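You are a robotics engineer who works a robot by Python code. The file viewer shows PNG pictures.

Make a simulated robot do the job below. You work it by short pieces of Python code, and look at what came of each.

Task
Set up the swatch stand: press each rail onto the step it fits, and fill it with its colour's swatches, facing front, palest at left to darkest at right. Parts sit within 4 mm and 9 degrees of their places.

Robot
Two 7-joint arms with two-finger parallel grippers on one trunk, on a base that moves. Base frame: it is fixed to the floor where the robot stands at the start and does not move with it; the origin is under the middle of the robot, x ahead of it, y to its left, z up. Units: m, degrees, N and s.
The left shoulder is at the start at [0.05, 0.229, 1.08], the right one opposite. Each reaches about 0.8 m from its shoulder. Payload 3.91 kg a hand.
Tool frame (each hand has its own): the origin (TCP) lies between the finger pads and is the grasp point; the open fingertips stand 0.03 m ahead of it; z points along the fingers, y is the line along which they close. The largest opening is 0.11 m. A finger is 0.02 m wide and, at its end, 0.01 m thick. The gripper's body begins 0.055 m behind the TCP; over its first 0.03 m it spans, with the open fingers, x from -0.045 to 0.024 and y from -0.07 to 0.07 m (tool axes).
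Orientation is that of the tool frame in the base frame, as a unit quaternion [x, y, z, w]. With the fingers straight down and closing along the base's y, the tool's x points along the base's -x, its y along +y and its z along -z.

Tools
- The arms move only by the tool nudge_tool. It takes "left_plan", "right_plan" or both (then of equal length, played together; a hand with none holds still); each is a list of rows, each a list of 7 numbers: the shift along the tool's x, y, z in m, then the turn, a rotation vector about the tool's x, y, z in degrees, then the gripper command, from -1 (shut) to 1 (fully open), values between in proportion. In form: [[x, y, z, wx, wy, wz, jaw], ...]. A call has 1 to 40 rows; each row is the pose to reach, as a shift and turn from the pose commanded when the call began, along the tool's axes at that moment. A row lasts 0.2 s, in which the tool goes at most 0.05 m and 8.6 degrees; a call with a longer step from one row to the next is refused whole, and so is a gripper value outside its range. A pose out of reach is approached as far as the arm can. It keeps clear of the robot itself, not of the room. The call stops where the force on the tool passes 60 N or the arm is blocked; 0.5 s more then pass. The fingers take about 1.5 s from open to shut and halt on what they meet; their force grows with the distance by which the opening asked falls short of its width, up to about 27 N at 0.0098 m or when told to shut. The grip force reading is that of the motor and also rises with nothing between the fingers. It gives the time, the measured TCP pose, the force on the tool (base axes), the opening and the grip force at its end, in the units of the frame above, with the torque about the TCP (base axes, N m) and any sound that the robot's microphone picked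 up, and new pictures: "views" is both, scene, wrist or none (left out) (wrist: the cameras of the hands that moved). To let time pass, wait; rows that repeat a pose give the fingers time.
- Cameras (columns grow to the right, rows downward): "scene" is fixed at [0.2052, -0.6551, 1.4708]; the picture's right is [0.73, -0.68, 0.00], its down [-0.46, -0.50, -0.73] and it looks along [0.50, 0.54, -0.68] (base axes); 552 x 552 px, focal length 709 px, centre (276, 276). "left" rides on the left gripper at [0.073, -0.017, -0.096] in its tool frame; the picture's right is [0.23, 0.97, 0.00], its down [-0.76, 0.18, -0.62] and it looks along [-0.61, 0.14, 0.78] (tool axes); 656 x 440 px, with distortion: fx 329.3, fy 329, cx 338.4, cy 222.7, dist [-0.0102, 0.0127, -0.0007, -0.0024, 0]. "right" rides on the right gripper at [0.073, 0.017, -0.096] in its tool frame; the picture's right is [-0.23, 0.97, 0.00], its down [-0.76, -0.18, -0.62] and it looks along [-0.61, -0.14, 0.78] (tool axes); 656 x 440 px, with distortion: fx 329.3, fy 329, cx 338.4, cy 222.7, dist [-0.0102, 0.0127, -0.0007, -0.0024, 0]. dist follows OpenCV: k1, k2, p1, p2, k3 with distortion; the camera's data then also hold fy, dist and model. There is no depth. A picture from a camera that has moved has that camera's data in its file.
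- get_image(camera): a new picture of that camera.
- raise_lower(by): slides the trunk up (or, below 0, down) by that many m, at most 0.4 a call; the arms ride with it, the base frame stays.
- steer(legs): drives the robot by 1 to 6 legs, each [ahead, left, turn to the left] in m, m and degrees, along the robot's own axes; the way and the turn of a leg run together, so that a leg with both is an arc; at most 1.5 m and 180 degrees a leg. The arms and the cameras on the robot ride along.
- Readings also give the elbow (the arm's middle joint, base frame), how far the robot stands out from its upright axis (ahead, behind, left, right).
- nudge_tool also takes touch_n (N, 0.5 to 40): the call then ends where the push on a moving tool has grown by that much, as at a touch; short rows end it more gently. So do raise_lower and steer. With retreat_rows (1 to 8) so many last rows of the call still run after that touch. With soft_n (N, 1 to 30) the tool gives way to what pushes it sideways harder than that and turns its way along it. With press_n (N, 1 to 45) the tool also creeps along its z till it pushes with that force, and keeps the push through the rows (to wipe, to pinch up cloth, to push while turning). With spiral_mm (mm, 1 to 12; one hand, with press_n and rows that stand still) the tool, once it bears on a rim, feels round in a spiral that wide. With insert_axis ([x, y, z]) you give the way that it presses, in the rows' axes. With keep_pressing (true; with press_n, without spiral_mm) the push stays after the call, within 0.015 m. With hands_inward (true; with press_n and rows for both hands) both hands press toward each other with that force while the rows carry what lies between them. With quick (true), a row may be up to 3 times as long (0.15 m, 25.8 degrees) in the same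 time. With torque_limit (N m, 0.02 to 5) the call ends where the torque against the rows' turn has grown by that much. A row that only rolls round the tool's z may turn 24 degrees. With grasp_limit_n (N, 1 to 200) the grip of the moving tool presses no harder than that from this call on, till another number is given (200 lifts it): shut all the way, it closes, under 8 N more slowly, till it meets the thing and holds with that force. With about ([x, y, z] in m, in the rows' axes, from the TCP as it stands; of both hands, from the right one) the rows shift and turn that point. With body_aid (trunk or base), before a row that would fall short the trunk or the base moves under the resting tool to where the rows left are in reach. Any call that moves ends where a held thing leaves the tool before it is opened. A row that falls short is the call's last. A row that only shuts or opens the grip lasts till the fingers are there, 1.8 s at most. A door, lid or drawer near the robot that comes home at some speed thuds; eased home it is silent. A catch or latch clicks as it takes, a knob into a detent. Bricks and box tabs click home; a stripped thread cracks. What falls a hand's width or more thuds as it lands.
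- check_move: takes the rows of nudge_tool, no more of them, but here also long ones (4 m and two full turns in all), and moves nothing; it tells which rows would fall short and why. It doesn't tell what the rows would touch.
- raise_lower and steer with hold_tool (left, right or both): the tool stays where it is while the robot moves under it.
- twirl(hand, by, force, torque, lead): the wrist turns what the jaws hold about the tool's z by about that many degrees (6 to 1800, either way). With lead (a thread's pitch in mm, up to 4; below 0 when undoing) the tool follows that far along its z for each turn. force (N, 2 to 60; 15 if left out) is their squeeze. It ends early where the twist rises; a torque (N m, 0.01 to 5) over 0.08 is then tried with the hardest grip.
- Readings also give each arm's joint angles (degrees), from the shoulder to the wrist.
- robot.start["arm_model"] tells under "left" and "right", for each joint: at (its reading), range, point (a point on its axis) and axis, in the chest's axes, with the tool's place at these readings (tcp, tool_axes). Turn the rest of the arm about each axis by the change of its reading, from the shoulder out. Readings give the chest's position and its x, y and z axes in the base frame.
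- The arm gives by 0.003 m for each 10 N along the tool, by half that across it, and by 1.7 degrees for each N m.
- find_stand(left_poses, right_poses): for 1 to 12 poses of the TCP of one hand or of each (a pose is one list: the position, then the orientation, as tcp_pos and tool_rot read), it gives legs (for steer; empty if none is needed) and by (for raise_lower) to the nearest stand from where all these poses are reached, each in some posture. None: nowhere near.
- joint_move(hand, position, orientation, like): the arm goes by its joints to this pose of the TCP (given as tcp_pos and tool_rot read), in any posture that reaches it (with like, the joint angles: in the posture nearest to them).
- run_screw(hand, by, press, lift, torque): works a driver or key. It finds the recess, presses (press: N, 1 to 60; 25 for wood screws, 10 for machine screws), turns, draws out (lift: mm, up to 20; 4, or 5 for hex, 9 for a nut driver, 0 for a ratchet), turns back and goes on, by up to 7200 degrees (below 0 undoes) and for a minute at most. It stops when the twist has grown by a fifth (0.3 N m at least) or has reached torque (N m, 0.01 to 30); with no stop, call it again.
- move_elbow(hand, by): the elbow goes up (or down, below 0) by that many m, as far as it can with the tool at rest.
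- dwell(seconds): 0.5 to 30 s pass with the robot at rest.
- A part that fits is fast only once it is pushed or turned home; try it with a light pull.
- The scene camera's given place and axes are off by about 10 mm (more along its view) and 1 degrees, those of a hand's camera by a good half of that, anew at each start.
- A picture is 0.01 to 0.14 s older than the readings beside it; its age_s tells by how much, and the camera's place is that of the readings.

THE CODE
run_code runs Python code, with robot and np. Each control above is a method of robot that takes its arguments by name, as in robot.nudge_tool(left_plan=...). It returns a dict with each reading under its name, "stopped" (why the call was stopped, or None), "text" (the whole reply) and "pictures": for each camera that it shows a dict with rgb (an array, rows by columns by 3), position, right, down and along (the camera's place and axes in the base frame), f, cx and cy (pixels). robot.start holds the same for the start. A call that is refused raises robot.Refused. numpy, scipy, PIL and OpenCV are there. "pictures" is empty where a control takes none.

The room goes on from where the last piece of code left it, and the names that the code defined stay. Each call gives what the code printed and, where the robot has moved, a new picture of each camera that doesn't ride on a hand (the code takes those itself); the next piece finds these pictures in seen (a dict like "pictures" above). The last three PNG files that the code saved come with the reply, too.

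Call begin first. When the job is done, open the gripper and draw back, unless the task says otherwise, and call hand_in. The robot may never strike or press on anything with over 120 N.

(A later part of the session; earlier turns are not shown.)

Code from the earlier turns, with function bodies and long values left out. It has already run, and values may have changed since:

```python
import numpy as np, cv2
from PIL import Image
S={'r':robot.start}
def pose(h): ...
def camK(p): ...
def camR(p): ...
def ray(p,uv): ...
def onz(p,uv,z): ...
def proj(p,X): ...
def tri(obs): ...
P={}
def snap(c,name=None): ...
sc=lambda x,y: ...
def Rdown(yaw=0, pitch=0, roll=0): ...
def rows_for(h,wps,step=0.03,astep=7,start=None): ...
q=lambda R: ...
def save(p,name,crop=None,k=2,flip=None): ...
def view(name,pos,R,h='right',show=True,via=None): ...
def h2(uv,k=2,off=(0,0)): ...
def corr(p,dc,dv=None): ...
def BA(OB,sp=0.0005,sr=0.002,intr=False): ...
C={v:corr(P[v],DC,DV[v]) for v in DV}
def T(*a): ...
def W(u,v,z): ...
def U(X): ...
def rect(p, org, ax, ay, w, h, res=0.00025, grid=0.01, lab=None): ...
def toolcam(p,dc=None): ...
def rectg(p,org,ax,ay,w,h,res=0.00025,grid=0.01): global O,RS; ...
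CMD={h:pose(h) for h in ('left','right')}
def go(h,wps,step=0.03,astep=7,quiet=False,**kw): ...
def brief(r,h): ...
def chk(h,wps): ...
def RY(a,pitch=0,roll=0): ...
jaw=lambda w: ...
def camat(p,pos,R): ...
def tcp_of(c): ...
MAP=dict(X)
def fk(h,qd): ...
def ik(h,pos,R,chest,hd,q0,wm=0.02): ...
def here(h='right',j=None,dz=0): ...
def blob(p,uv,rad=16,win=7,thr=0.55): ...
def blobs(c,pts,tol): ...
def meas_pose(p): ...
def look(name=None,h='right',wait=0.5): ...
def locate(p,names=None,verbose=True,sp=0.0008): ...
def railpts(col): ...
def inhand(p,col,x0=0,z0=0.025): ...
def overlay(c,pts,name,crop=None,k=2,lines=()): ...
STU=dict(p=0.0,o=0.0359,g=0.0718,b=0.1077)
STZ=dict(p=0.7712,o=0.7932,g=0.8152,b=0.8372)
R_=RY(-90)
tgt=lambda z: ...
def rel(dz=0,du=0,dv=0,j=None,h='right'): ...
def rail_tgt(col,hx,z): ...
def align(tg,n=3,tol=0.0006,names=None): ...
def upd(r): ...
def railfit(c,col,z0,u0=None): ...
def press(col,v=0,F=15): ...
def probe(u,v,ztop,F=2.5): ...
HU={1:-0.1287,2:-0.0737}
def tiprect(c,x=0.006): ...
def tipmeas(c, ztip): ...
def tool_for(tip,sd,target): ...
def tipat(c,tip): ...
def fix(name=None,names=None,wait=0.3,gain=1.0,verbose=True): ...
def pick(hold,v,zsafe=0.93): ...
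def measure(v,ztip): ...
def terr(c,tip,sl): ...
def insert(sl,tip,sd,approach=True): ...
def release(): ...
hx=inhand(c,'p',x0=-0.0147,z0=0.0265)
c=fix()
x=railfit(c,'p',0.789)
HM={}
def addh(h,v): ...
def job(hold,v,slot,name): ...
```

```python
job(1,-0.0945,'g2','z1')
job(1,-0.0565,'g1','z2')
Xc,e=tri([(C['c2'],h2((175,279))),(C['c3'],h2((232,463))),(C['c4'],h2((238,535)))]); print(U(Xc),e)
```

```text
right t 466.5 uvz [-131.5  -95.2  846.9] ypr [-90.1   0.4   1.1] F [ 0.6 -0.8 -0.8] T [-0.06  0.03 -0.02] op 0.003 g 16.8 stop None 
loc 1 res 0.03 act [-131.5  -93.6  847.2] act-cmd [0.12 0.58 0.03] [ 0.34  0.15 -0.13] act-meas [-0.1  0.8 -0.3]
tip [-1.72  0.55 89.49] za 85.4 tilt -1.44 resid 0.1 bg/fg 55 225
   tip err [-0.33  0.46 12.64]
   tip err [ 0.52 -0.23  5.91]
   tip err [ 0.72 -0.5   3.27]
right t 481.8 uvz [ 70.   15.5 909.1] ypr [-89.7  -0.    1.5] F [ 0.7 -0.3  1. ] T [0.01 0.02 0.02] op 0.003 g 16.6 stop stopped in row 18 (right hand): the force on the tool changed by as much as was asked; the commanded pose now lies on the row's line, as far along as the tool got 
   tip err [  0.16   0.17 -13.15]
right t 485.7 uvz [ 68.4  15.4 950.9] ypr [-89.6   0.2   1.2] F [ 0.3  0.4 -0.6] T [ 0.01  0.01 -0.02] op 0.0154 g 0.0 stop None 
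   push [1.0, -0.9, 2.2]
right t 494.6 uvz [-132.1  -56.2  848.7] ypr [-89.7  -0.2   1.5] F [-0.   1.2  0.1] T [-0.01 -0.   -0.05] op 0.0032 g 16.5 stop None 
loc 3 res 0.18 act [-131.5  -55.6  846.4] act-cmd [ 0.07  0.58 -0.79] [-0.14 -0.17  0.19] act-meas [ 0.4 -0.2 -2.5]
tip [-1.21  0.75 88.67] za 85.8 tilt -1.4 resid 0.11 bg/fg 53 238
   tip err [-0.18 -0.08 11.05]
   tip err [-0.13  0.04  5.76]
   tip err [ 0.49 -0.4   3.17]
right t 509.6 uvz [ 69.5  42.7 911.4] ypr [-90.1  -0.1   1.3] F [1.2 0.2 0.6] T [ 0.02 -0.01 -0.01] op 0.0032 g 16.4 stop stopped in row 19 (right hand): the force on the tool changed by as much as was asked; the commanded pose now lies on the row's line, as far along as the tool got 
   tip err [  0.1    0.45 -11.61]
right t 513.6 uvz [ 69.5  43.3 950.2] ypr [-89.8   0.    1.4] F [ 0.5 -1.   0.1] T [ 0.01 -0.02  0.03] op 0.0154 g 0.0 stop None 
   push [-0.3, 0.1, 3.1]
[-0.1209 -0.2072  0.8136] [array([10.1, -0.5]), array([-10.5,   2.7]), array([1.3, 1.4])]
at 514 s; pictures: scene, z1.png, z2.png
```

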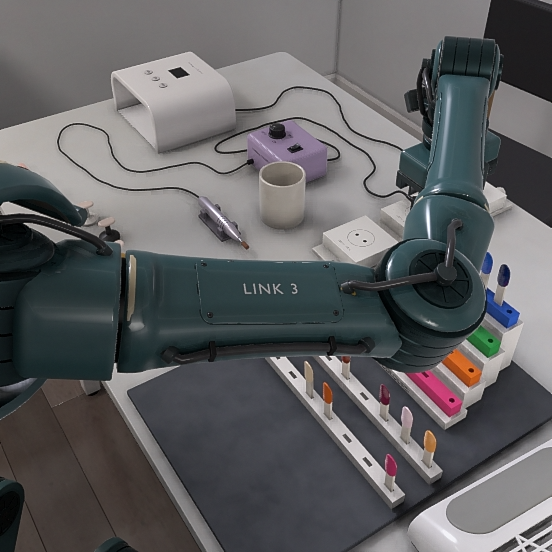

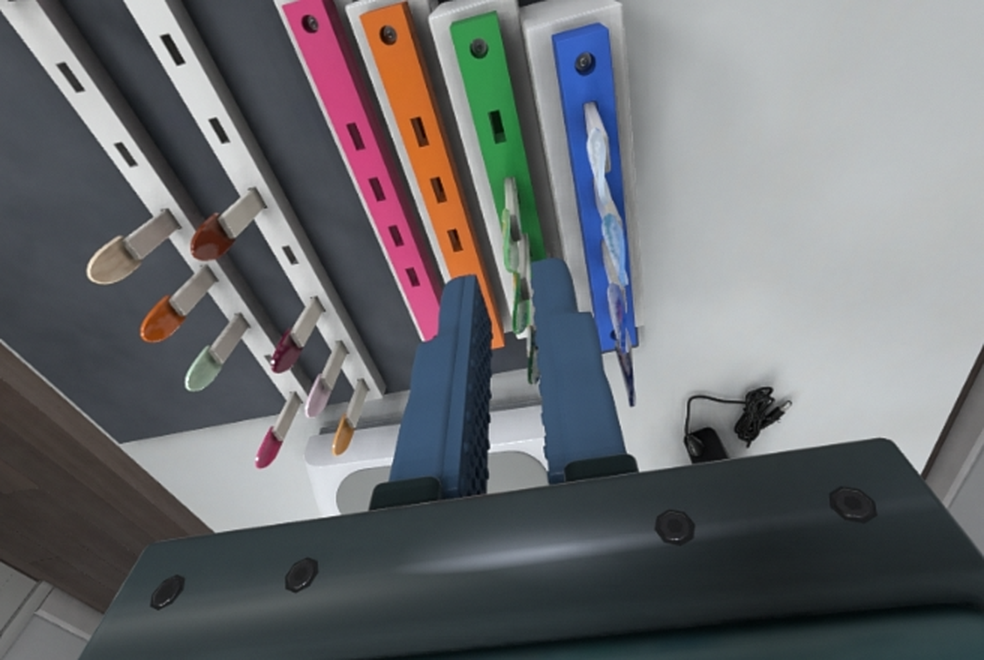

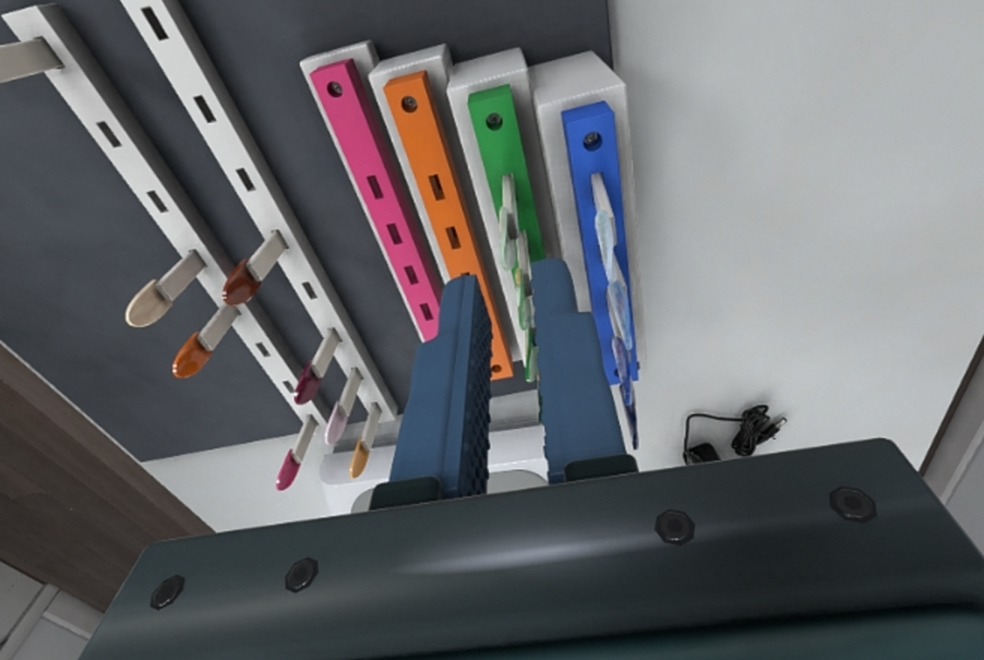

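```python
job(2,0.019,'o4','z1')
job(1,-0.019,'o3','z2')
```

```text
right t 521.6 uvz [-76.6  18.  847.6] ypr [-90.4   0.    1.4] F [ 0.7 -1.   0.3] T [-0.01 -0.01  0.  ] op 0.0031 g 16.7 stop None 
loc 13 res 0.12 act [-76.6  18.5 847.3] act-cmd [ 0.21 -0.76  0.15] [ 0.04 -0.07 -0.32] act-meas [ 0.2  0.3 -0.5]
tip [ 0.16  0.42 89.61] za 90.0 tilt -1.65 resid 0.1 bg/fg 55 225
   tip err [-0.13  0.   11.7 ]
   tip err [-0.04 -0.08  5.45]
   tip err [-1.1   0.32  2.26]
right t 533.1 uvz [ 32.  -43.2 902. ] ypr [-90.   -0.1   1.7] F [ 0.8  0.  -0.6] T [ 0.   -0.02  0.01] op 0.0031 g 17.0 stop stopped in row 5 (right hand): the force on the tool changed by as much as was asked; the commanded pose now lies on the row's line, as far along as the tool got 
   tip err [-0.63  0.34  0.33]
   tip err [-0.81  0.6   2.42]
right t 539.2 uvz [ 33.2 -43.4 889.2] ypr [-89.9   0.5   1.5] F [0.3 0.7 0.3] T [-0.01  0.01  0.01] op 0.0031 g 16.7 stop stopped in row 20 (right hand): the force on the tool changed by as much as was asked; the commanded pose now lies on the row's line, as far along as the tool got 
   tip err [  0.33   0.31 -12.68]
right t 543.1 uvz [ 32.9 -44.  928.7] ypr [-90.    0.3   2.2] F [-0.   0.6 -0.5] T [ 0.   -0.02 -0.01] op 0.0154 g 0.1 stop None 
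   push [-0.2, 0.5, 3.9]
right t 551.5 uvz [-130.6  -18.1  850. ] ypr [-90.    0.3   1.2] F [0.6 1.3 0.3] T [ 0.02  0.02 -0.04] op 0.0033 g 17.1 stop None 
loc 6 res 0.26 act [-130.8  -18.4  848.1] act-cmd [0.8  0.35 0.95] [ 0.31  0.07 -0.01] act-meas [ 0.3 -0.8 -1.7]
tip [-1.47  0.29 90.41] za 86.9 tilt -1.86 resid 0.1 bg/fg 51 223
   tip err [ 0.44 -0.69 11.45]
   tip err [ 0.61 -0.64  5.78]
   tip err [-0.41 -0.33  2.5 ]
right t 565.9 uvz [ 32.8 -13.5 888.9] ypr [-90.   -0.    1.8] F [-0.5 -0.8  0.8] T [ 0.03 -0.02  0.04] op 0.0033 g 16.2 stop stopped in row 18 (right hand): the force on the tool changed by as much as was asked; the commanded pose now lies on the row's line, as far along as the tool got 
   tip err [ -0.33   0.43 -12.28]
right t 569.7 uvz [ 33.5 -12.8 929. ] ypr [-90.5   0.1   1.9] F [ 0.5 -0.6 -0.4] T [ 0.   -0.02 -0.01] op 0.0152 g 0.3 stop None 
   push [-0.8, -0.1, 2.2]
at 570 s; pictures: scene, z1.png, z2.png
```

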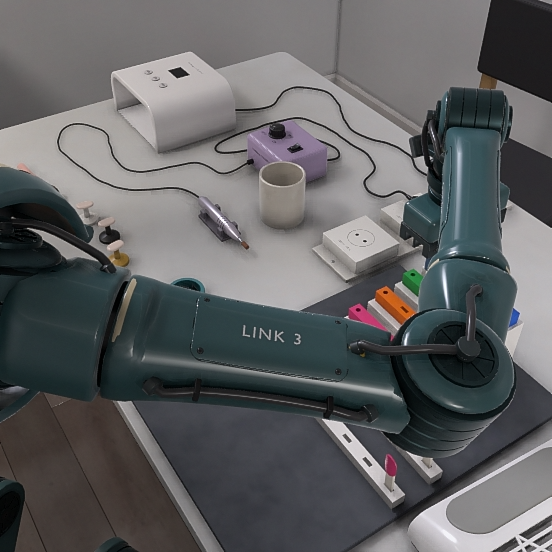

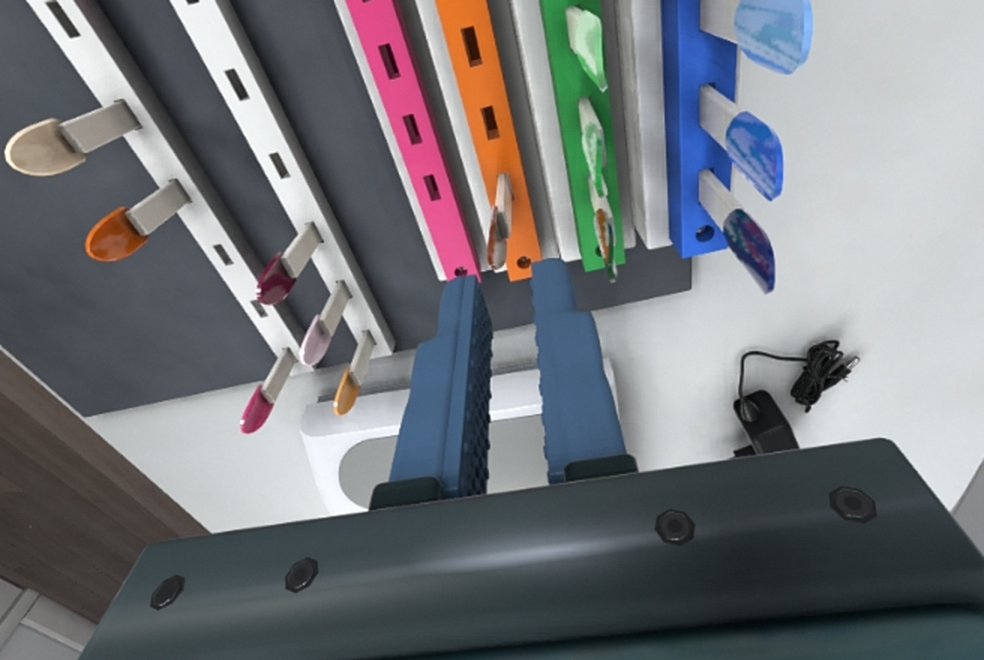

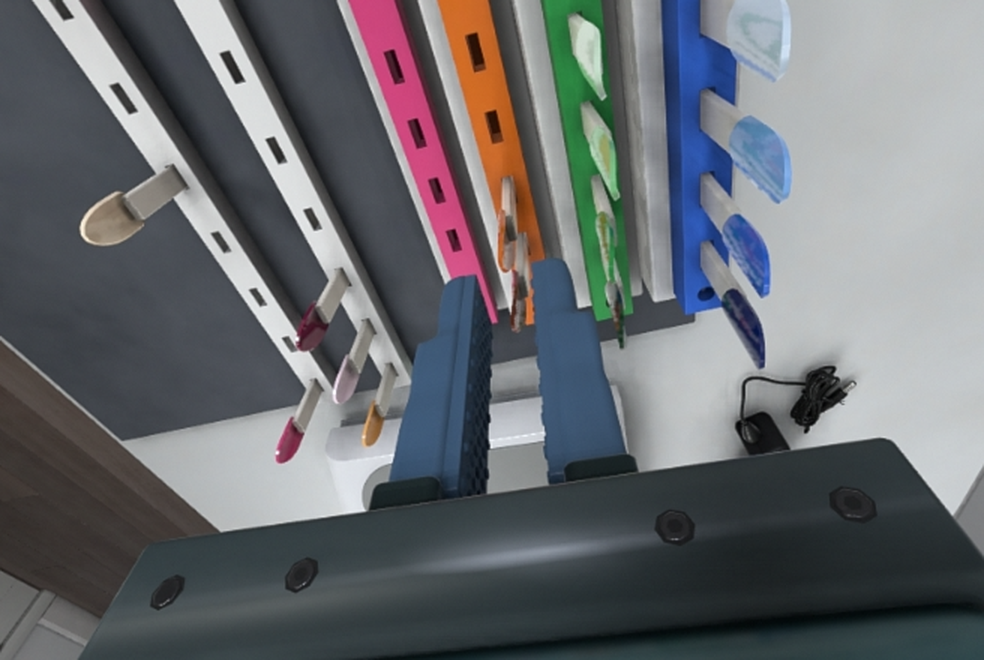

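```python
job(2,-0.1325,'o2','z1')
job(1,0.019,'o1','z2')
```

```text
right t 578.0 uvz [ -77.3 -133.   847.5] ypr [-89.6   0.    1.1] F [-0.1 -1.  -0.4] T [-0.01 -0.02  0.03] op 0.0033 g 16.6 stop None 
loc 3 res 0.18 act [ -77.2 -132.3  846.2] act-cmd [-0.36 -0.05 -0.93] [0.   0.15 0.25] act-meas [-0.3  0.4 -1.2]
tip [-0.14  0.76 88.53] za 88.2 tilt -1.35 resid 0.11 bg/fg 50 227
   tip err [ 0.18 -0.57 12.01]
   tip err [ 0.34 -0.69  7.03]
   tip err [-0.53  0.06  3.03]
right t 591.1 uvz [ 33.6  13.9 900.9] ypr [-90.    0.1   1.3] F [-0.5 -0.3 -0.2] T [-0.03  0.01  0.03] op 0.0033 g 16.8 stop stopped in row 7 (right hand): the force on the tool changed by as much as was asked; the commanded pose now lies on the row's line, as far along as the tool got 
   tip err [0.04 0.5  0.03]
   tip err [0.38 0.2  2.78]
right t 594.3 uvz [ 33.8  13.7 899.7] ypr [-90.4  -0.1   1.6] F [-0.7  0.4  0.2] T [-0.02  0.01  0.  ] op 0.0033 g 16.8 stop stopped in row 5 (right hand): the force on the tool changed by as much as was asked; the commanded pose now lies on the row's line, as far along as the tool got 
   tip err [ 0.69 -0.32  0.04]
   tip err [ 0.86 -0.32  2.67]
right t 600.2 uvz [ 34.4  13.8 887.7] ypr [-90.   -0.    1.5] F [ 1.  -0.6  0.3] T [ 0.   -0.02  0.  ] op 0.0033 g 16.1 stop stopped in row 18 (right hand): the force on the tool changed by as much as was asked; the commanded pose now lies on the row's line, as far along as the tool got 
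   tip err [ -0.35  -0.15 -12.76]
right t 604.1 uvz [ 33.5  11.9 926.5] ypr [-90.    0.    1.1] F [ 0.5  0.3 -0.1] T [0.01 0.03 0.  ] op 0.0151 g 0.0 stop None 
   push [2.3, -0.6, 3.5]
right t 612.3 uvz [-132.5   20.4  849.5] ypr [-90.1   0.    1.4] F [0.1 0.3 0.1] T [ 0.04 -0.02 -0.01] op 0.0034 g 16.1 stop None 
loc 10 res 0.28 act [-131.5   19.2  846.9] act-cmd [ 0.07 -0.09 -0.3 ] [-0.02  0.08 -0.04] act-meas [ 0.1 -1.1 -1.7]
tip [-0.61  0.65 89.16] za 87.7 tilt -1.41 resid 0.09 bg/fg 49 209
   tip err [-1.13  0.22 11.93]
   tip err [-0.43 -0.72  5.88]
   tip err [ 0.02 -1.03  2.04]
right t 624.9 uvz [ 34.7  43.1 901. ] ypr [-90.1  -0.2   1.5] F [-0.2 -0.7  0.2] T [0.01 0.   0.03] op 0.0034 g 16.9 stop stopped in row 6 (right hand): the force on the tool changed by as much as was asked; the commanded pose now lies on the row's line, as far along as the tool got 
   tip err [ 0.78 -0.11  0.32]
   tip err [-0.59 -0.5   2.22]
right t 628.0 uvz [ 33.5  40.6 900.5] ypr [-90.   -0.1   1.4] F [-0.2  0.1 -0.6] T [ 0.06  0.03 -0.01] op 0.0034 g 16.3 stop stopped in row 6 (right hand): the force on the tool changed by as much as was asked; the commanded pose now lies on the row's line, as far along as the tool got 
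   tip err [-0.01 -0.23 -0.47]
   tip err [ 0.53 -0.28  3.49]
right t 631.5 uvz [ 34.1  40.8 901.1] ypr [-90.    0.2   1. ] F [ 0.6  0.9 -0.2] T [0.03 0.01 0.  ] op 0.0034 g 16.4 stop stopped in row 6 (right hand): the force on the tool changed by as much as was asked; the commanded pose now lies on the row's line, as far along as the tool got 
   tip err [-0.52 -0.39  0.44]
   tip err [ 0.18 -0.35  2.54]
right t 634.6 uvz [ 33.3  41.3 901.5] ypr [-90.1   0.2   1.7] F [-0.5  1.   0.2] T [0.02 0.03 0.01] op 0.0034 g 16.3 stop stopped in row 5 (right hand): the force on the tool changed by as much as was asked; the commanded pose now lies on the row's line, as far along as the tool got 
   tip err [0.72 0.15 0.44]
   tip err [-0.31  0.17  3.19]
right t 640.4 uvz [ 34.2  41.5 888.1] ypr [-90.1  -0.    1.5] F [-0.5  0.1  1.2] T [ 0.02 -0.02 -0.02] op 0.0034 g 16.8 stop stopped in row 18 (right hand): the force on the tool changed by as much as was asked; the commanded pose now lies on the row's line, as far along as the tool got 
   tip err [  0.11   0.02 -12.5 ]
right t 644.2 uvz [ 33.8  42.8 927.9] ypr [-90.   -0.    1.5] F [-0.4  0.3  0. ] T [ 0.    0.04 -0.01] op 0.0152 g 0.0 stop None 
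   push [-0.4, -0.3, 3.8]
at 645 s; pictures: scene, z1.png, z2.png
```

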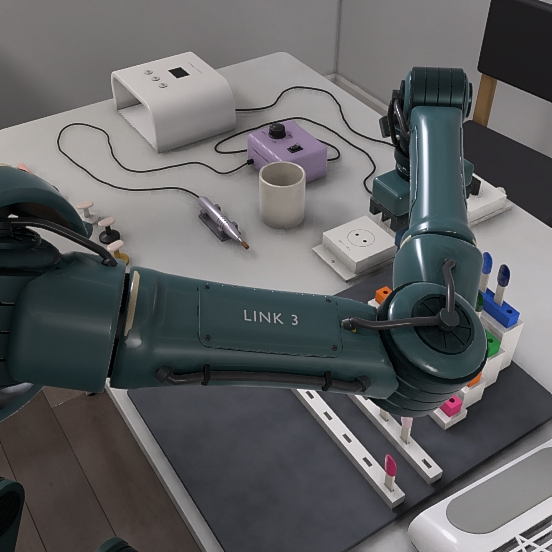

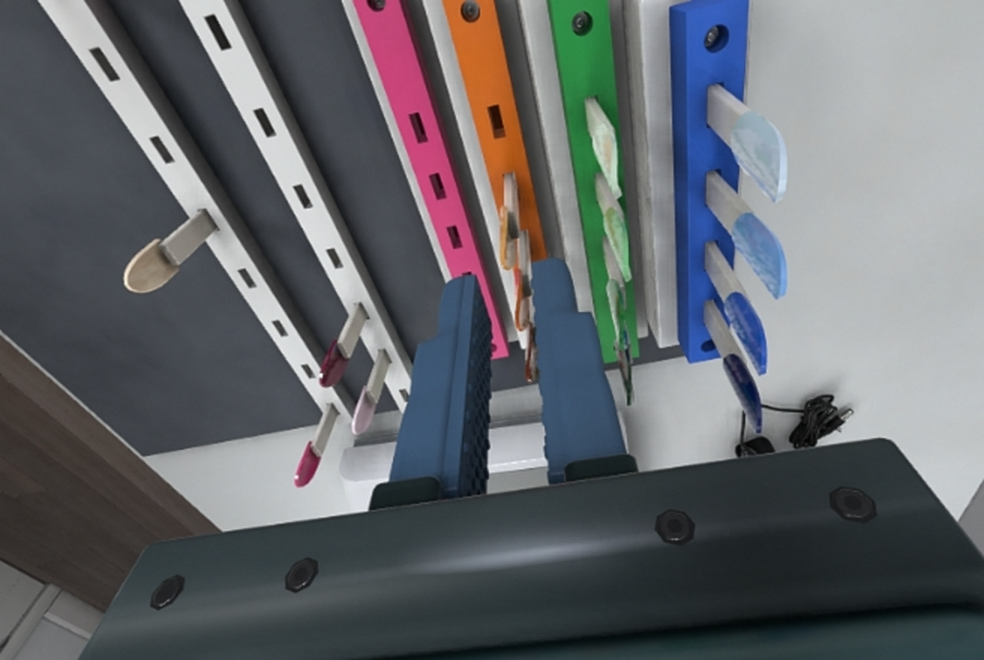

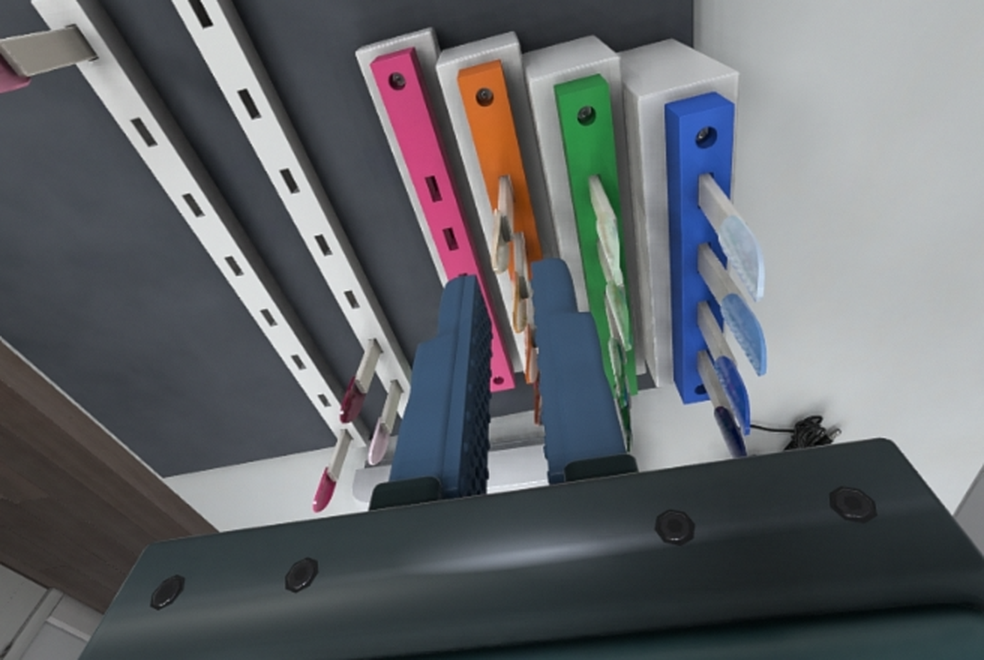

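```python
c=fix()
for n,b in blobs(c,HM,3):
    Xn=onz(c,b,0.772); print(n,np.round((U(Xn)-U(HM[n]))*1000,2)); MAP['m'+n]=Xn
for n in list(HM):
    if 'm'+n in MAP: HM.pop(n)
def insert(sl,tip,sd,approach=True):
    T_=lambda dz:tool_for(tip,sd,sl+[0,0,dz])
    if approach:
        p0=CMD['right'][0]; t=T_(0.025); zt=max(p0[2],t[0][2])
        go('right',[([p0[0],p0[1],zt],None),([t[0][0],t[0][1],zt],t[1]),t],step=0.02,quiet=True); c=fix(gain=0.7,verbose=False)
        for dz,g in ((0.012,0.6),(0.006,0.4),(0.003,0.35)):
            go('right',[T_(dz)]*2,step=0.004,quiet=True); c=fix(gain=g,verbose=False,wait=0); terr(c,tip,sl)
    for k in range(8):
        r=go('right',[T_(-0.018)],step=0.001,touch_n=3,quiet=True); c=fix(verbose=False); e=terr(c,tip,sl)
        if e[2]<-0.0105: return c
        if e[2]<-0.003: continue
        for dz,g in ((0.005,0.5),(0.0025,0.4)):
            go('right',[T_(dz)]*2,step=0.003,quiet=True); c=fix(gain=g,verbose=False,wait=0); terr(c,tip,sl)
    raise RuntimeError('not in')
job(2,-0.0565,'p4','z1')
job(1,-0.1322,'p3','z2')
```

```text
loc 6 res 0.12 act [ 33.8  43.2 926.9] act-cmd [-0.05  0.05 -0.08] [0. 0. 0.] act-meas [ 0.6  0.  -0.2]
h1_57 [0.16 0.43 0.  ]
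h2_57 [0.09 0.56 0.  ]
h2_-19 [0.25 0.66 0.  ]
h1_95 [0.1  0.43 0.  ]
h2_95 [0.02 0.46 0.  ]
h1_-94 [0.51 0.52 0.  ]
h1_-56 [0.4 0.2 0. ]
h2_19 [0.14 0.61 0.  ]
h1_-19 [0.33 0.79 0.  ]
h1_19 [0.26 0.6  0.  ]
right t 653.0 uvz [-79.2 -57.5 849.5] ypr [-90.    0.    1.4] F [ 0.1 -0.2  0.4] T [-0.    0.01 -0.01] op 0.0032 g 16.1 stop None 
loc 7 res 0.28 act [-77.2 -56.5 847.3] act-cmd [-0.43 -0.3   0.18] [ 0.01 -0.09 -0.11] act-meas [ 0.8  0.6 -1.7]
tip [-0.39  0.74 89.63] za 88.7 tilt -1.33 resid 0.12 bg/fg 58 217
   tip err [-0.73  0.13 11.78]
   tip err [-0.63 -0.18  6.53]
   tip err [-0.34  0.36  3.31]
right t 667.0 uvz [ -4.1 -42.  867. ] ypr [-90.1   0.2   1.5] F [1.4 0.  0.1] T [ 0.03 -0.04 -0.03] op 0.0033 g 16.1 stop stopped in row 19 (right hand): the force on the tool changed by as much as was asked; the commanded pose now lies on the row's line, as far along as the tool got 
   tip err [ -0.46  -0.03 -11.93]
right t 671.0 uvz [ -2.8 -42.5 907.3] ypr [-90.    0.2   1.5] F [-0.1  0.4 -0.8] T [-0.   -0.03  0.02] op 0.0151 g 0.0 stop None 
   push [1.5, 0.4, 4.1]
right t 679.6 uvz [-132.3 -133.5  848.6] ypr [-90.1   0.3   1.3] F [-0.3 -1.4  0.2] T [0.03 0.01 0.02] op 0.003 g 16.5 stop None 
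loc 1 res 0.04 act [-131.9 -132.3  848.1] act-cmd [-0.32 -0.36  0.96] [ 0.29 -0.02 -0.04] act-meas [ 0.2  1.9 -0.3]
tip [-0.8   0.66 90.42] za 88.5 tilt -1.35 resid 0.11 bg/fg 48 222
   tip err [-0.43  0.26 12.61]
   tip err [0.12 0.11 6.31]
   tip err [0.23 0.22 2.97]
right t 695.0 uvz [ -3.2 -13.9 866.2] ypr [-90.   -0.1   1.3] F [-0.4  0.1  0.9] T [-0.01  0.03  0.04] op 0.003 g 16.8 stop stopped in row 19 (right hand): the force on the tool changed by as much as was asked; the commanded pose now lies on the row's line, as far along as the tool got 
   tip err [  0.31  -0.23 -12.91]
right t 698.8 uvz [ -3.4 -13.1 904.6] ypr [-90.1  -0.1   1.2] F [-0.3 -0.1 -0.4] T [ 0.01  0.01 -0.01] op 0.0152 g 0.0 stop None 
   push [-0.9, 0.1, 2.7]
at 699 s; pictures: scene, z1.png, z2.png
```

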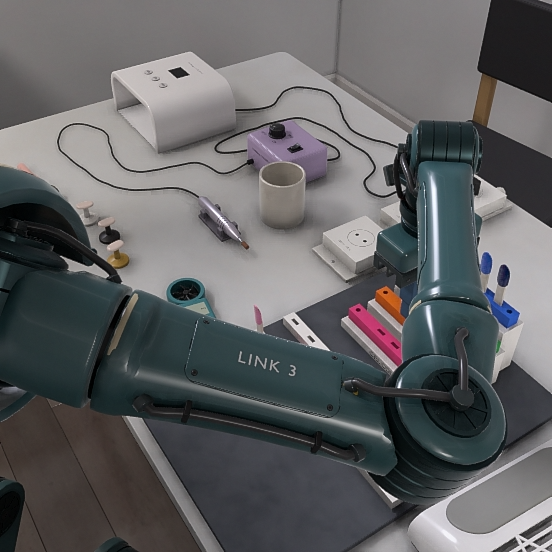

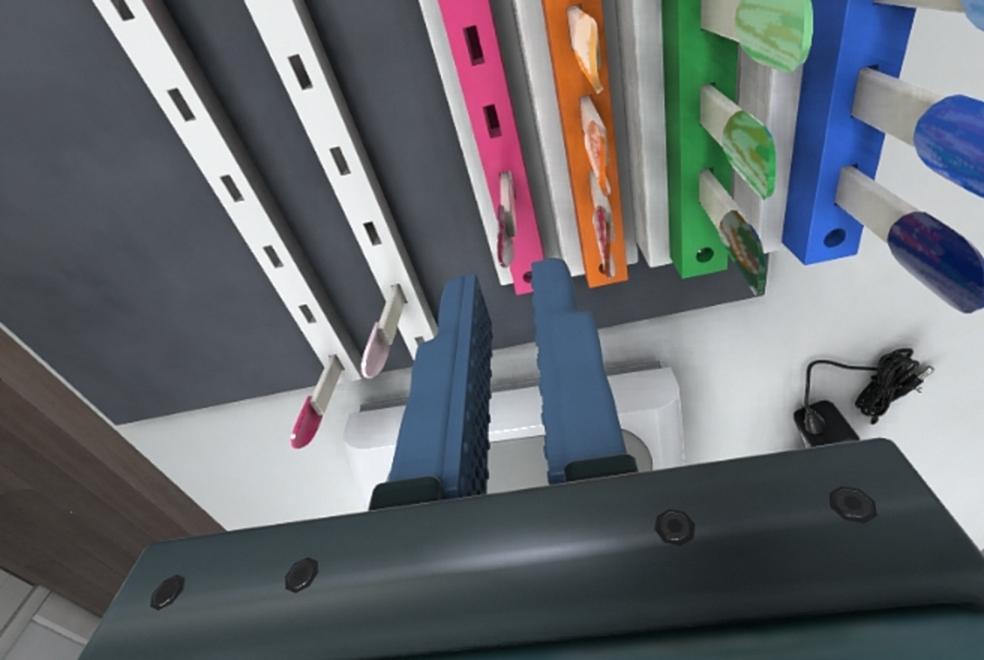

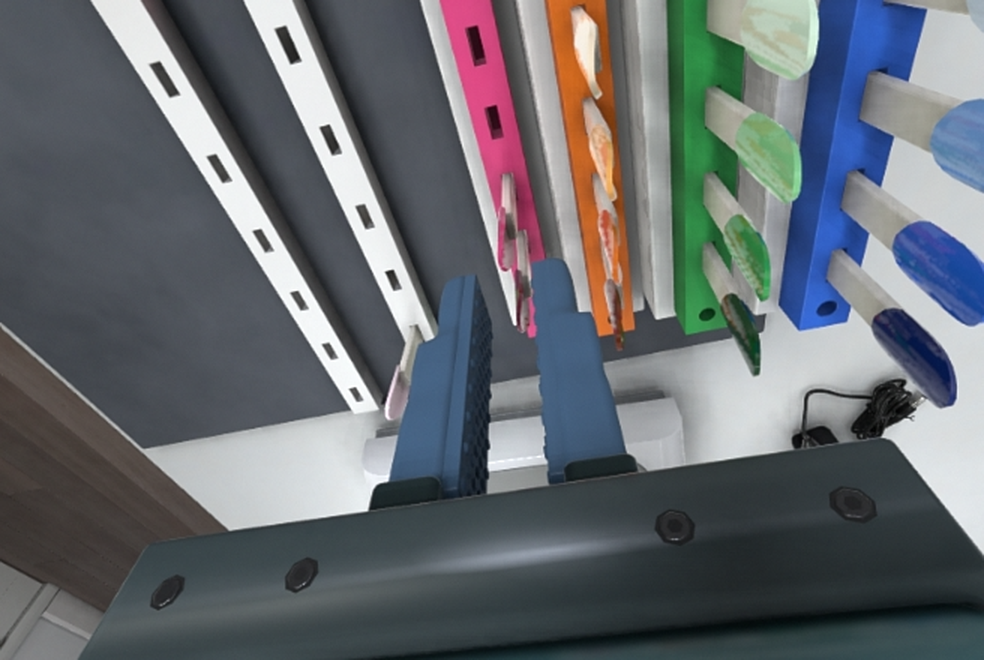

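```python
job(1,0.133,'p2','z1')
job(2,-0.0945,'p1','z2')
```

```text
right t 707.3 uvz [-132.1  133.6  849.4] ypr [-90.    0.2   1.5] F [ 0.8 -0.3  0.7] T [-0.01 -0.01 -0.03] op 0.0033 g 16.2 stop None 
loc 8 res 0.3 act [-131.1  132.4  846.8] act-cmd [ 0.53 -0.87 -0.37] [ 0.19 -0.19  0.07] act-meas [ 0.7 -1.2 -2.1]
tip [-0.7   0.73 89.09] za 87.4 tilt -1.43 resid 0.11 bg/fg 45 204
   tip err [ 0.09  1.2  12.57]
   tip err [0.35 0.42 7.36]
   tip err [0.24 0.71 3.29]
right t 720.1 uvz [ -2.9  13.  880.9] ypr [-90.4   0.1   1.5] F [0.3 0.1 0.9] T [ 0.   -0.01  0.  ] op 0.0033 g 16.9 stop stopped in row 5 (right hand): the force on the tool changed by as much as was asked; the commanded pose now lies on the row's line, as far along as the tool got 
   tip err [-0.31 -0.04  1.7 ]
   tip err [ 0.59 -0.46  5.22]
   tip err [-0.05  0.45  2.45]
right t 726.0 uvz [ -2.5  14.3 866.6] ypr [-90.    0.1   1.5] F [-0.2 -0.5 -0.1] T [-0.01 -0.   -0.01] op 0.0033 g 16.3 stop stopped in row 18 (right hand): the force on the tool changed by as much as was asked; the commanded pose now lies on the row's line, as far along as the tool got 
   tip err [  0.75   0.29 -11.29]
right t 729.9 uvz [ -3.3  13.6 906.4] ypr [-89.8   0.1   1.6] F [-1.  -0.1  0. ] T [ 0.02 -0.01 -0.03] op 0.0153 g 0.1 stop None 
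   push [0.1, 0.0, 1.6]
right t 738.2 uvz [-76.5 -94.3 846.8] ypr [-89.9  -0.4   1.3] F [ 0.7 -0.5 -0.5] T [ 0.05  0.01 -0.04] op 0.0032 g 16.9 stop None 
loc 5 res 0.27 act [-76.1 -93.8 847.3] act-cmd [0.71 0.43 0.19] [-0.34 -0.09  0.12] act-meas [ 0.2  0.8 -0.1]
tip [-0.1   0.44 89.64] za 89.4 tilt -1.7 resid 0.11 bg/fg 54 236
   tip err [-0.04 -0.07 11.79]
   tip err [ 0.44 -0.07  6.41]
   tip err [-0.21  0.61  3.54]
right t 750.6 uvz [ -1.5  40.9 877.9] ypr [-90.3  -0.2   1.9] F [-0.7 -0.2  0.8] T [-0.02  0.02  0.02] op 0.0032 g 17.0 stop stopped in row 7 (right hand): the force on the tool changed by as much as was asked; the commanded pose now lies on the row's line, as far along as the tool got 
   tip err [-0.1   0.26 -0.38]
   tip err [-1.18 -0.08  4.66]
   tip err [0.97 0.26 2.39]
right t 754.1 uvz [ -2.6  40.4 878.2] ypr [-90.   -0.2   1.8] F [-0.4  0.3  0.1] T [0.03 0.01 0.  ] op 0.0032 g 16.5 stop stopped in row 6 (right hand): the force on the tool changed by as much as was asked; the commanded pose now lies on the row's line, as far along as the tool got 
   tip err [ 0.44 -0.6  -0.36]
   tip err [0.32 0.35 4.59]
   tip err [-0.23  0.74  2.73]
right t 757.9 uvz [ -1.7  41.2 880.2] ypr [-90.4  -0.    1.8] F [ 0.4  0.7 -0.5] T [ 0.02  0.01 -0.01] op 0.0032 g 16.5 stop stopped in row 6 (right hand): the force on the tool changed by as much as was asked; the commanded pose now lies on the row's line, as far along as the tool got 
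   tip err [ 0.64  0.16 -0.25]
   tip err [ 0.14 -0.43  4.52]
   tip err [-1.13  0.2   2.39]
right t 761.2 uvz [ -3.2  41.5 878.1] ypr [-90.    0.3   1.6] F [ 0.6 -0.6 -0.3] T [-0.04 -0.02 -0.06] op 0.0032 g 16.1 stop stopped in row 6 (right hand): the force on the tool changed by as much as was asked; the commanded pose now lies on the row's line, as far along as the tool got 
   tip err [-0.69  0.44 -0.22]
   tip err [ 0.54 -0.25  4.27]
   tip err [-0.15  0.24  2.3 ]
right t 767.2 uvz [ -3.1  40.3 866.7] ypr [-89.8  -0.2   2. ] F [-0.7  0.6  0.9] T [ 0.05 -0.03  0.  ] op 0.0032 g 16.7 stop stopped in row 19 (right hand): the force on the tool changed by as much as was asked; the commanded pose now lies on the row's line, as far along as the tool got 
   tip err [ -0.23   0.02 -13.02]
right t 771.1 uvz [ -3.5  40.5 904.4] ypr [-90.   -0.2   2. ] F [-0.4  0.3  0.2] T [-0.04 -0.01  0.  ] op 0.0152 g 0.1 stop None 
   push [-0.5, -0.2, 3.4]
at 772 s; pictures: scene, z1.png, z2.png
```

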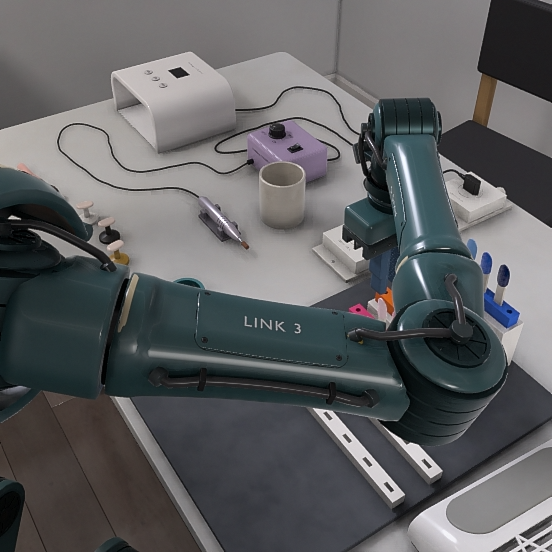

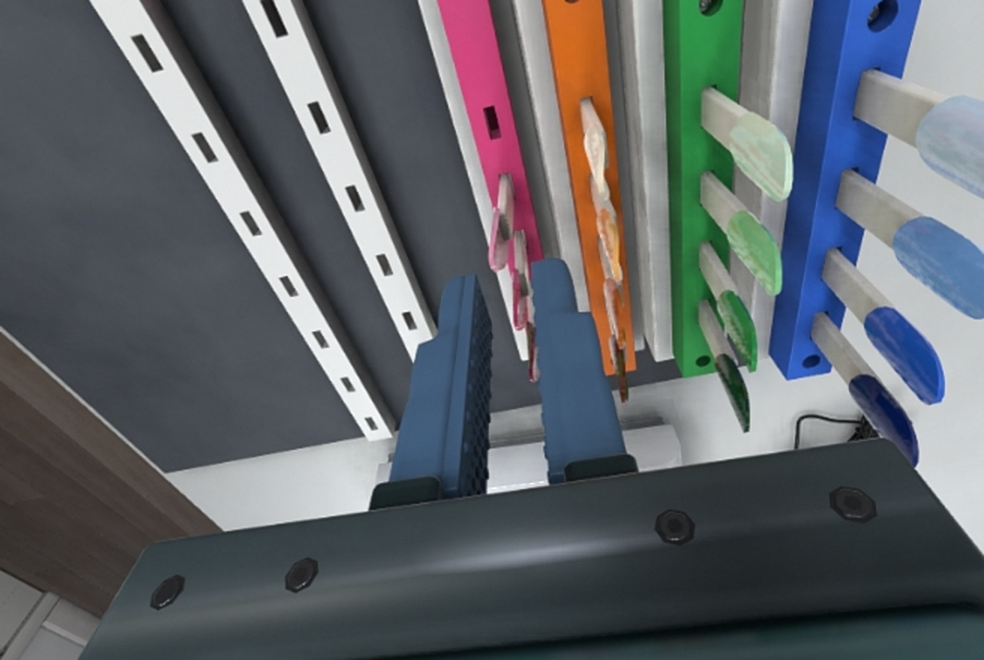

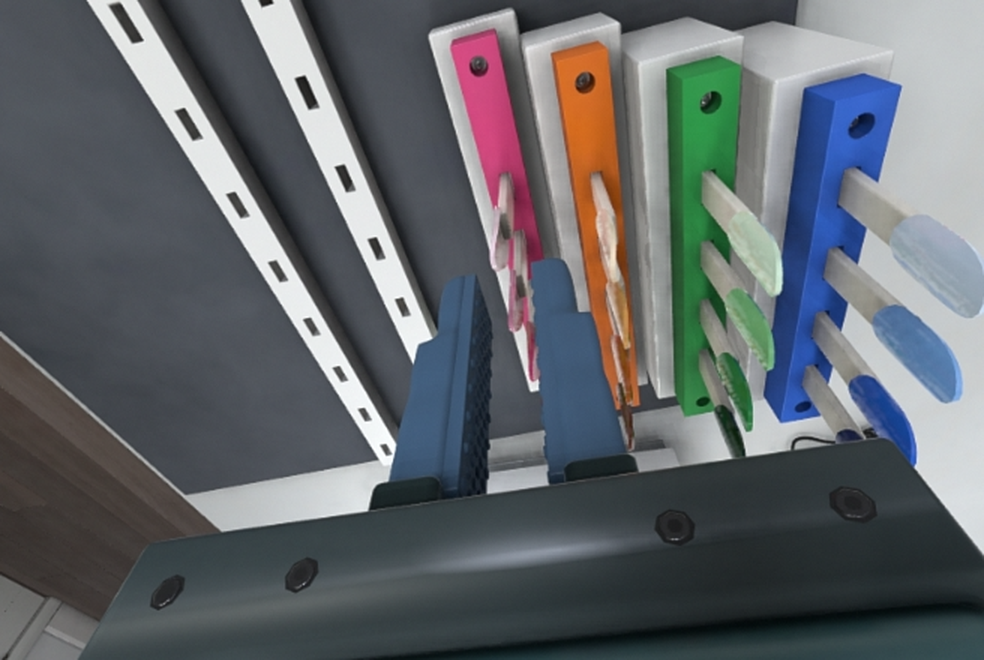

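```python
go('right',[(W(-0.02,0.04,0.96),R_),(W(-0.06,0.0,0.98),R_,1.0),(W(-0.06,-0.017,0.98),RY(0),1.0)],step=0.025)
go('right',[(W(-0.03,-0.017,0.95),RY(0,15))]); c=fix('f1',gain=0); save(c,'z1',flip=True)
ims=[rect(c,(STU[k]-0.005,0.11,STZ[k]+0.10),(0,-1,0),(0,0,-1),0.22,0.11,res=0.00033) for k in 'bgop']
Image.fromarray(np.vstack([np.hstack(ims[:2]),np.hstack(ims[2:])])).save('z2.png')
go('right',[(W(0.06,-0.017,0.99),RY(0,-20))]); c=fix('f2',gain=0); save(c,'z3',flip=True)
```

```text
right t 775.8 uvz [-59.2 -16.7 981.4] ypr [-0.2  0.2  0.1] F [-0.1  1.4  0. ] T [0.02 0.01 0.  ] op 0.1101 g 0.1 stop None 
right t 776.7 uvz [-29.5 -16.3 952.1] ypr [ -0.3 -14.6   0.2] F [-0.1 -0.2  0.2] T [ 0.01 -0.02  0.02] op 0.1101 g 0.1 stop None 
loc 2 res 0.08 act [-31.9 -16.5 951.8] act-cmd [-1.89  0.54  1.77] [ 0.24  0.38 -0.23] act-meas [-2.3  0.4 -0.6]
right t 778.9 uvz [ 59.8 -17.5 989.9] ypr [ 0.2 20.5  0.3] F [-0.   0.1  0. ] T [0.01 0.02 0.  ] op 0.1101 g 0.1 stop None 
loc 2 res 0.06 act [ 60.2 -18.6 989.7] act-cmd [ 0.24 -1.57 -0.31] [ 0.27  0.25 -0.05] act-meas [-1.4 -0.1 -0.1]
at 779 s; pictures: scene, z1.png, z2.png, z3.png
```

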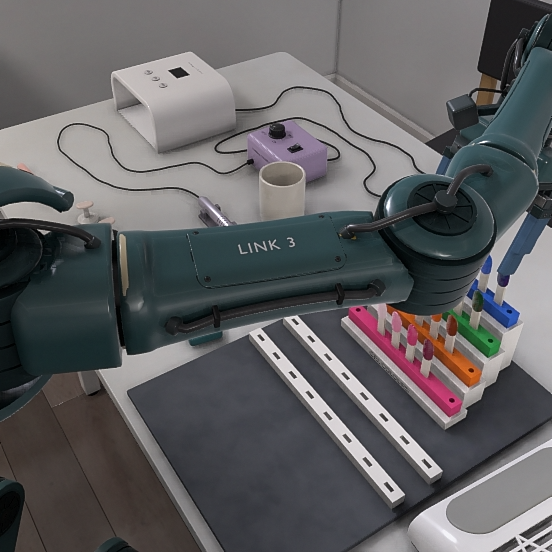

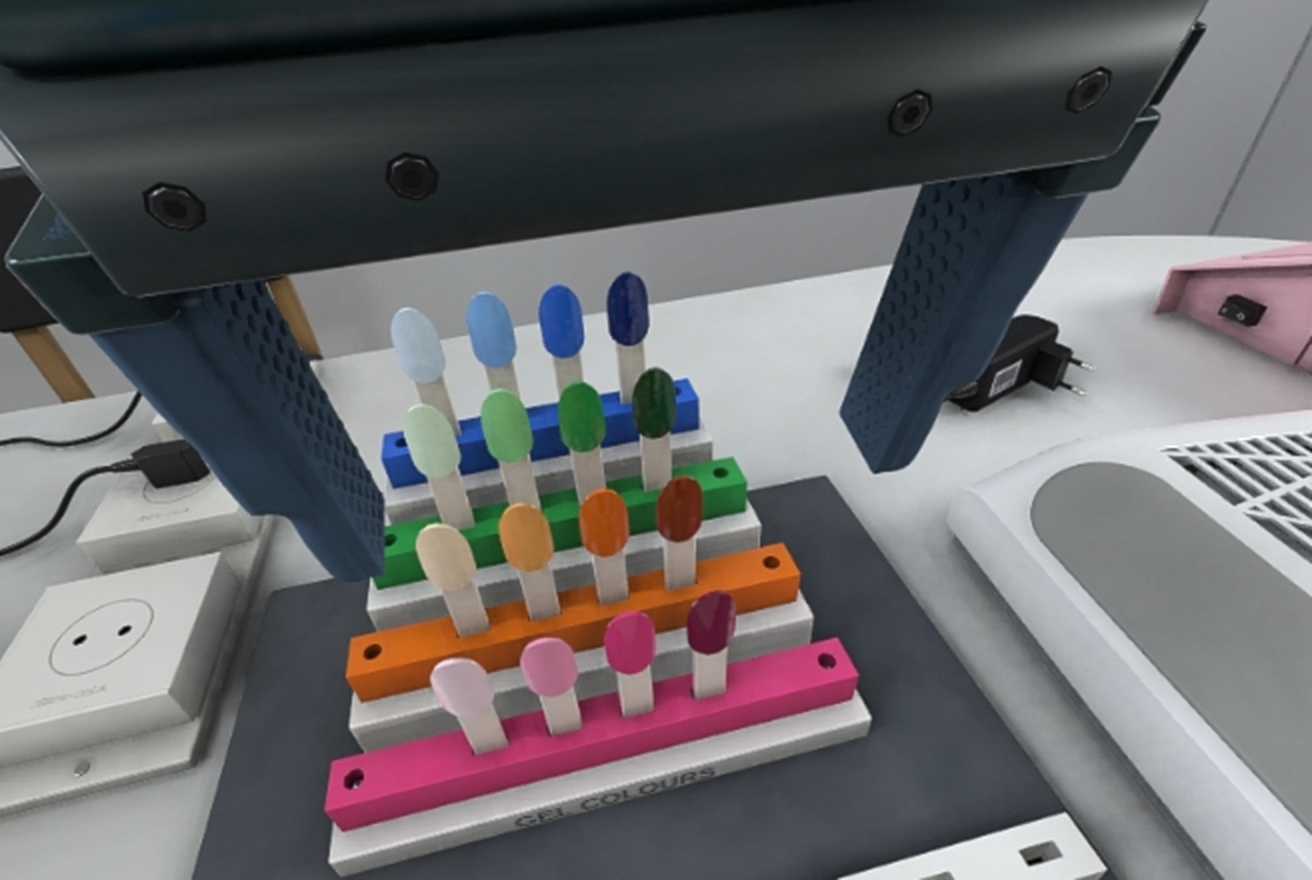

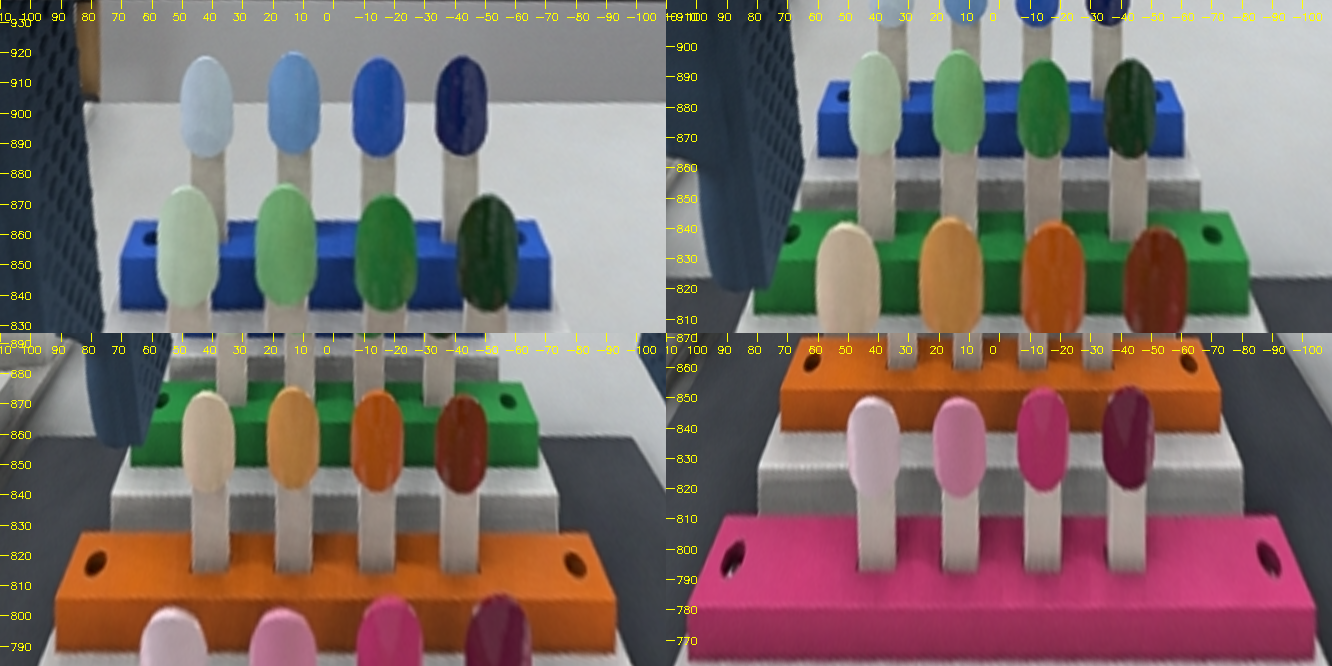

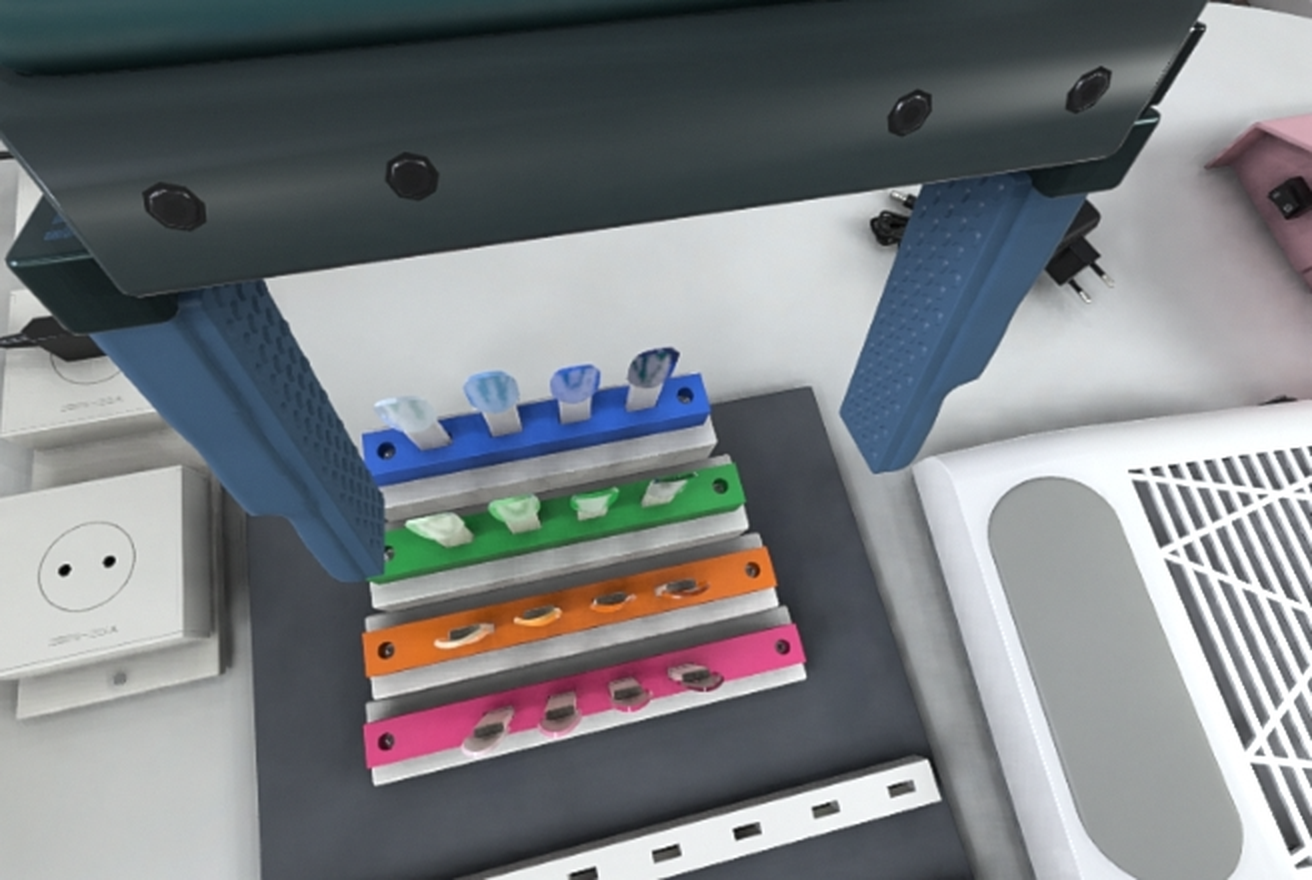

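```python
go('right',[(W(0.02,-0.017,1.04),RY(0,-5)),(W(-0.16,0.0,1.08),RY(-30))],step=0.025)
r=upd(robot.steer(legs=[[-0.17,0.09,0]])); brief(r,'right'); brief(r,'left')
upd(robot.dwell(seconds=2))
p=snap('scene'); save(p,'z1',(230,200,552,520),3)
Image.fromarray(np.hstack([P['scene0']['rgb'],p['rgb']])).save('z2.png')
```

```text
right t 782.0 uvz [-160.3   -1.7 1080.8] ypr [-30.2   0.1  -0.1] F [ 1.1 -0.  -1.1] T [ 0.01  0.   -0.02] op 0.1101 g 0.1 stop None 
right t 783.8 uvz [-351.    -5.1 1080.8] ypr [-29.8   0.1  -0.3] F [ 0.2  0.4 -0.4] T [0.02 0.   0.01] op 0.1101 g 0.1 stop None 
left t 783.8 uvz [-631.4  561.7 1117.4] ypr [49.5 -0.2 -0.2] F [0.  0.3 0.3] T [-0.02  0.03  0.01] op 0.1101 g 0.1 stop None
at 786 s; pictures: scene, z1.png, z2.png
```

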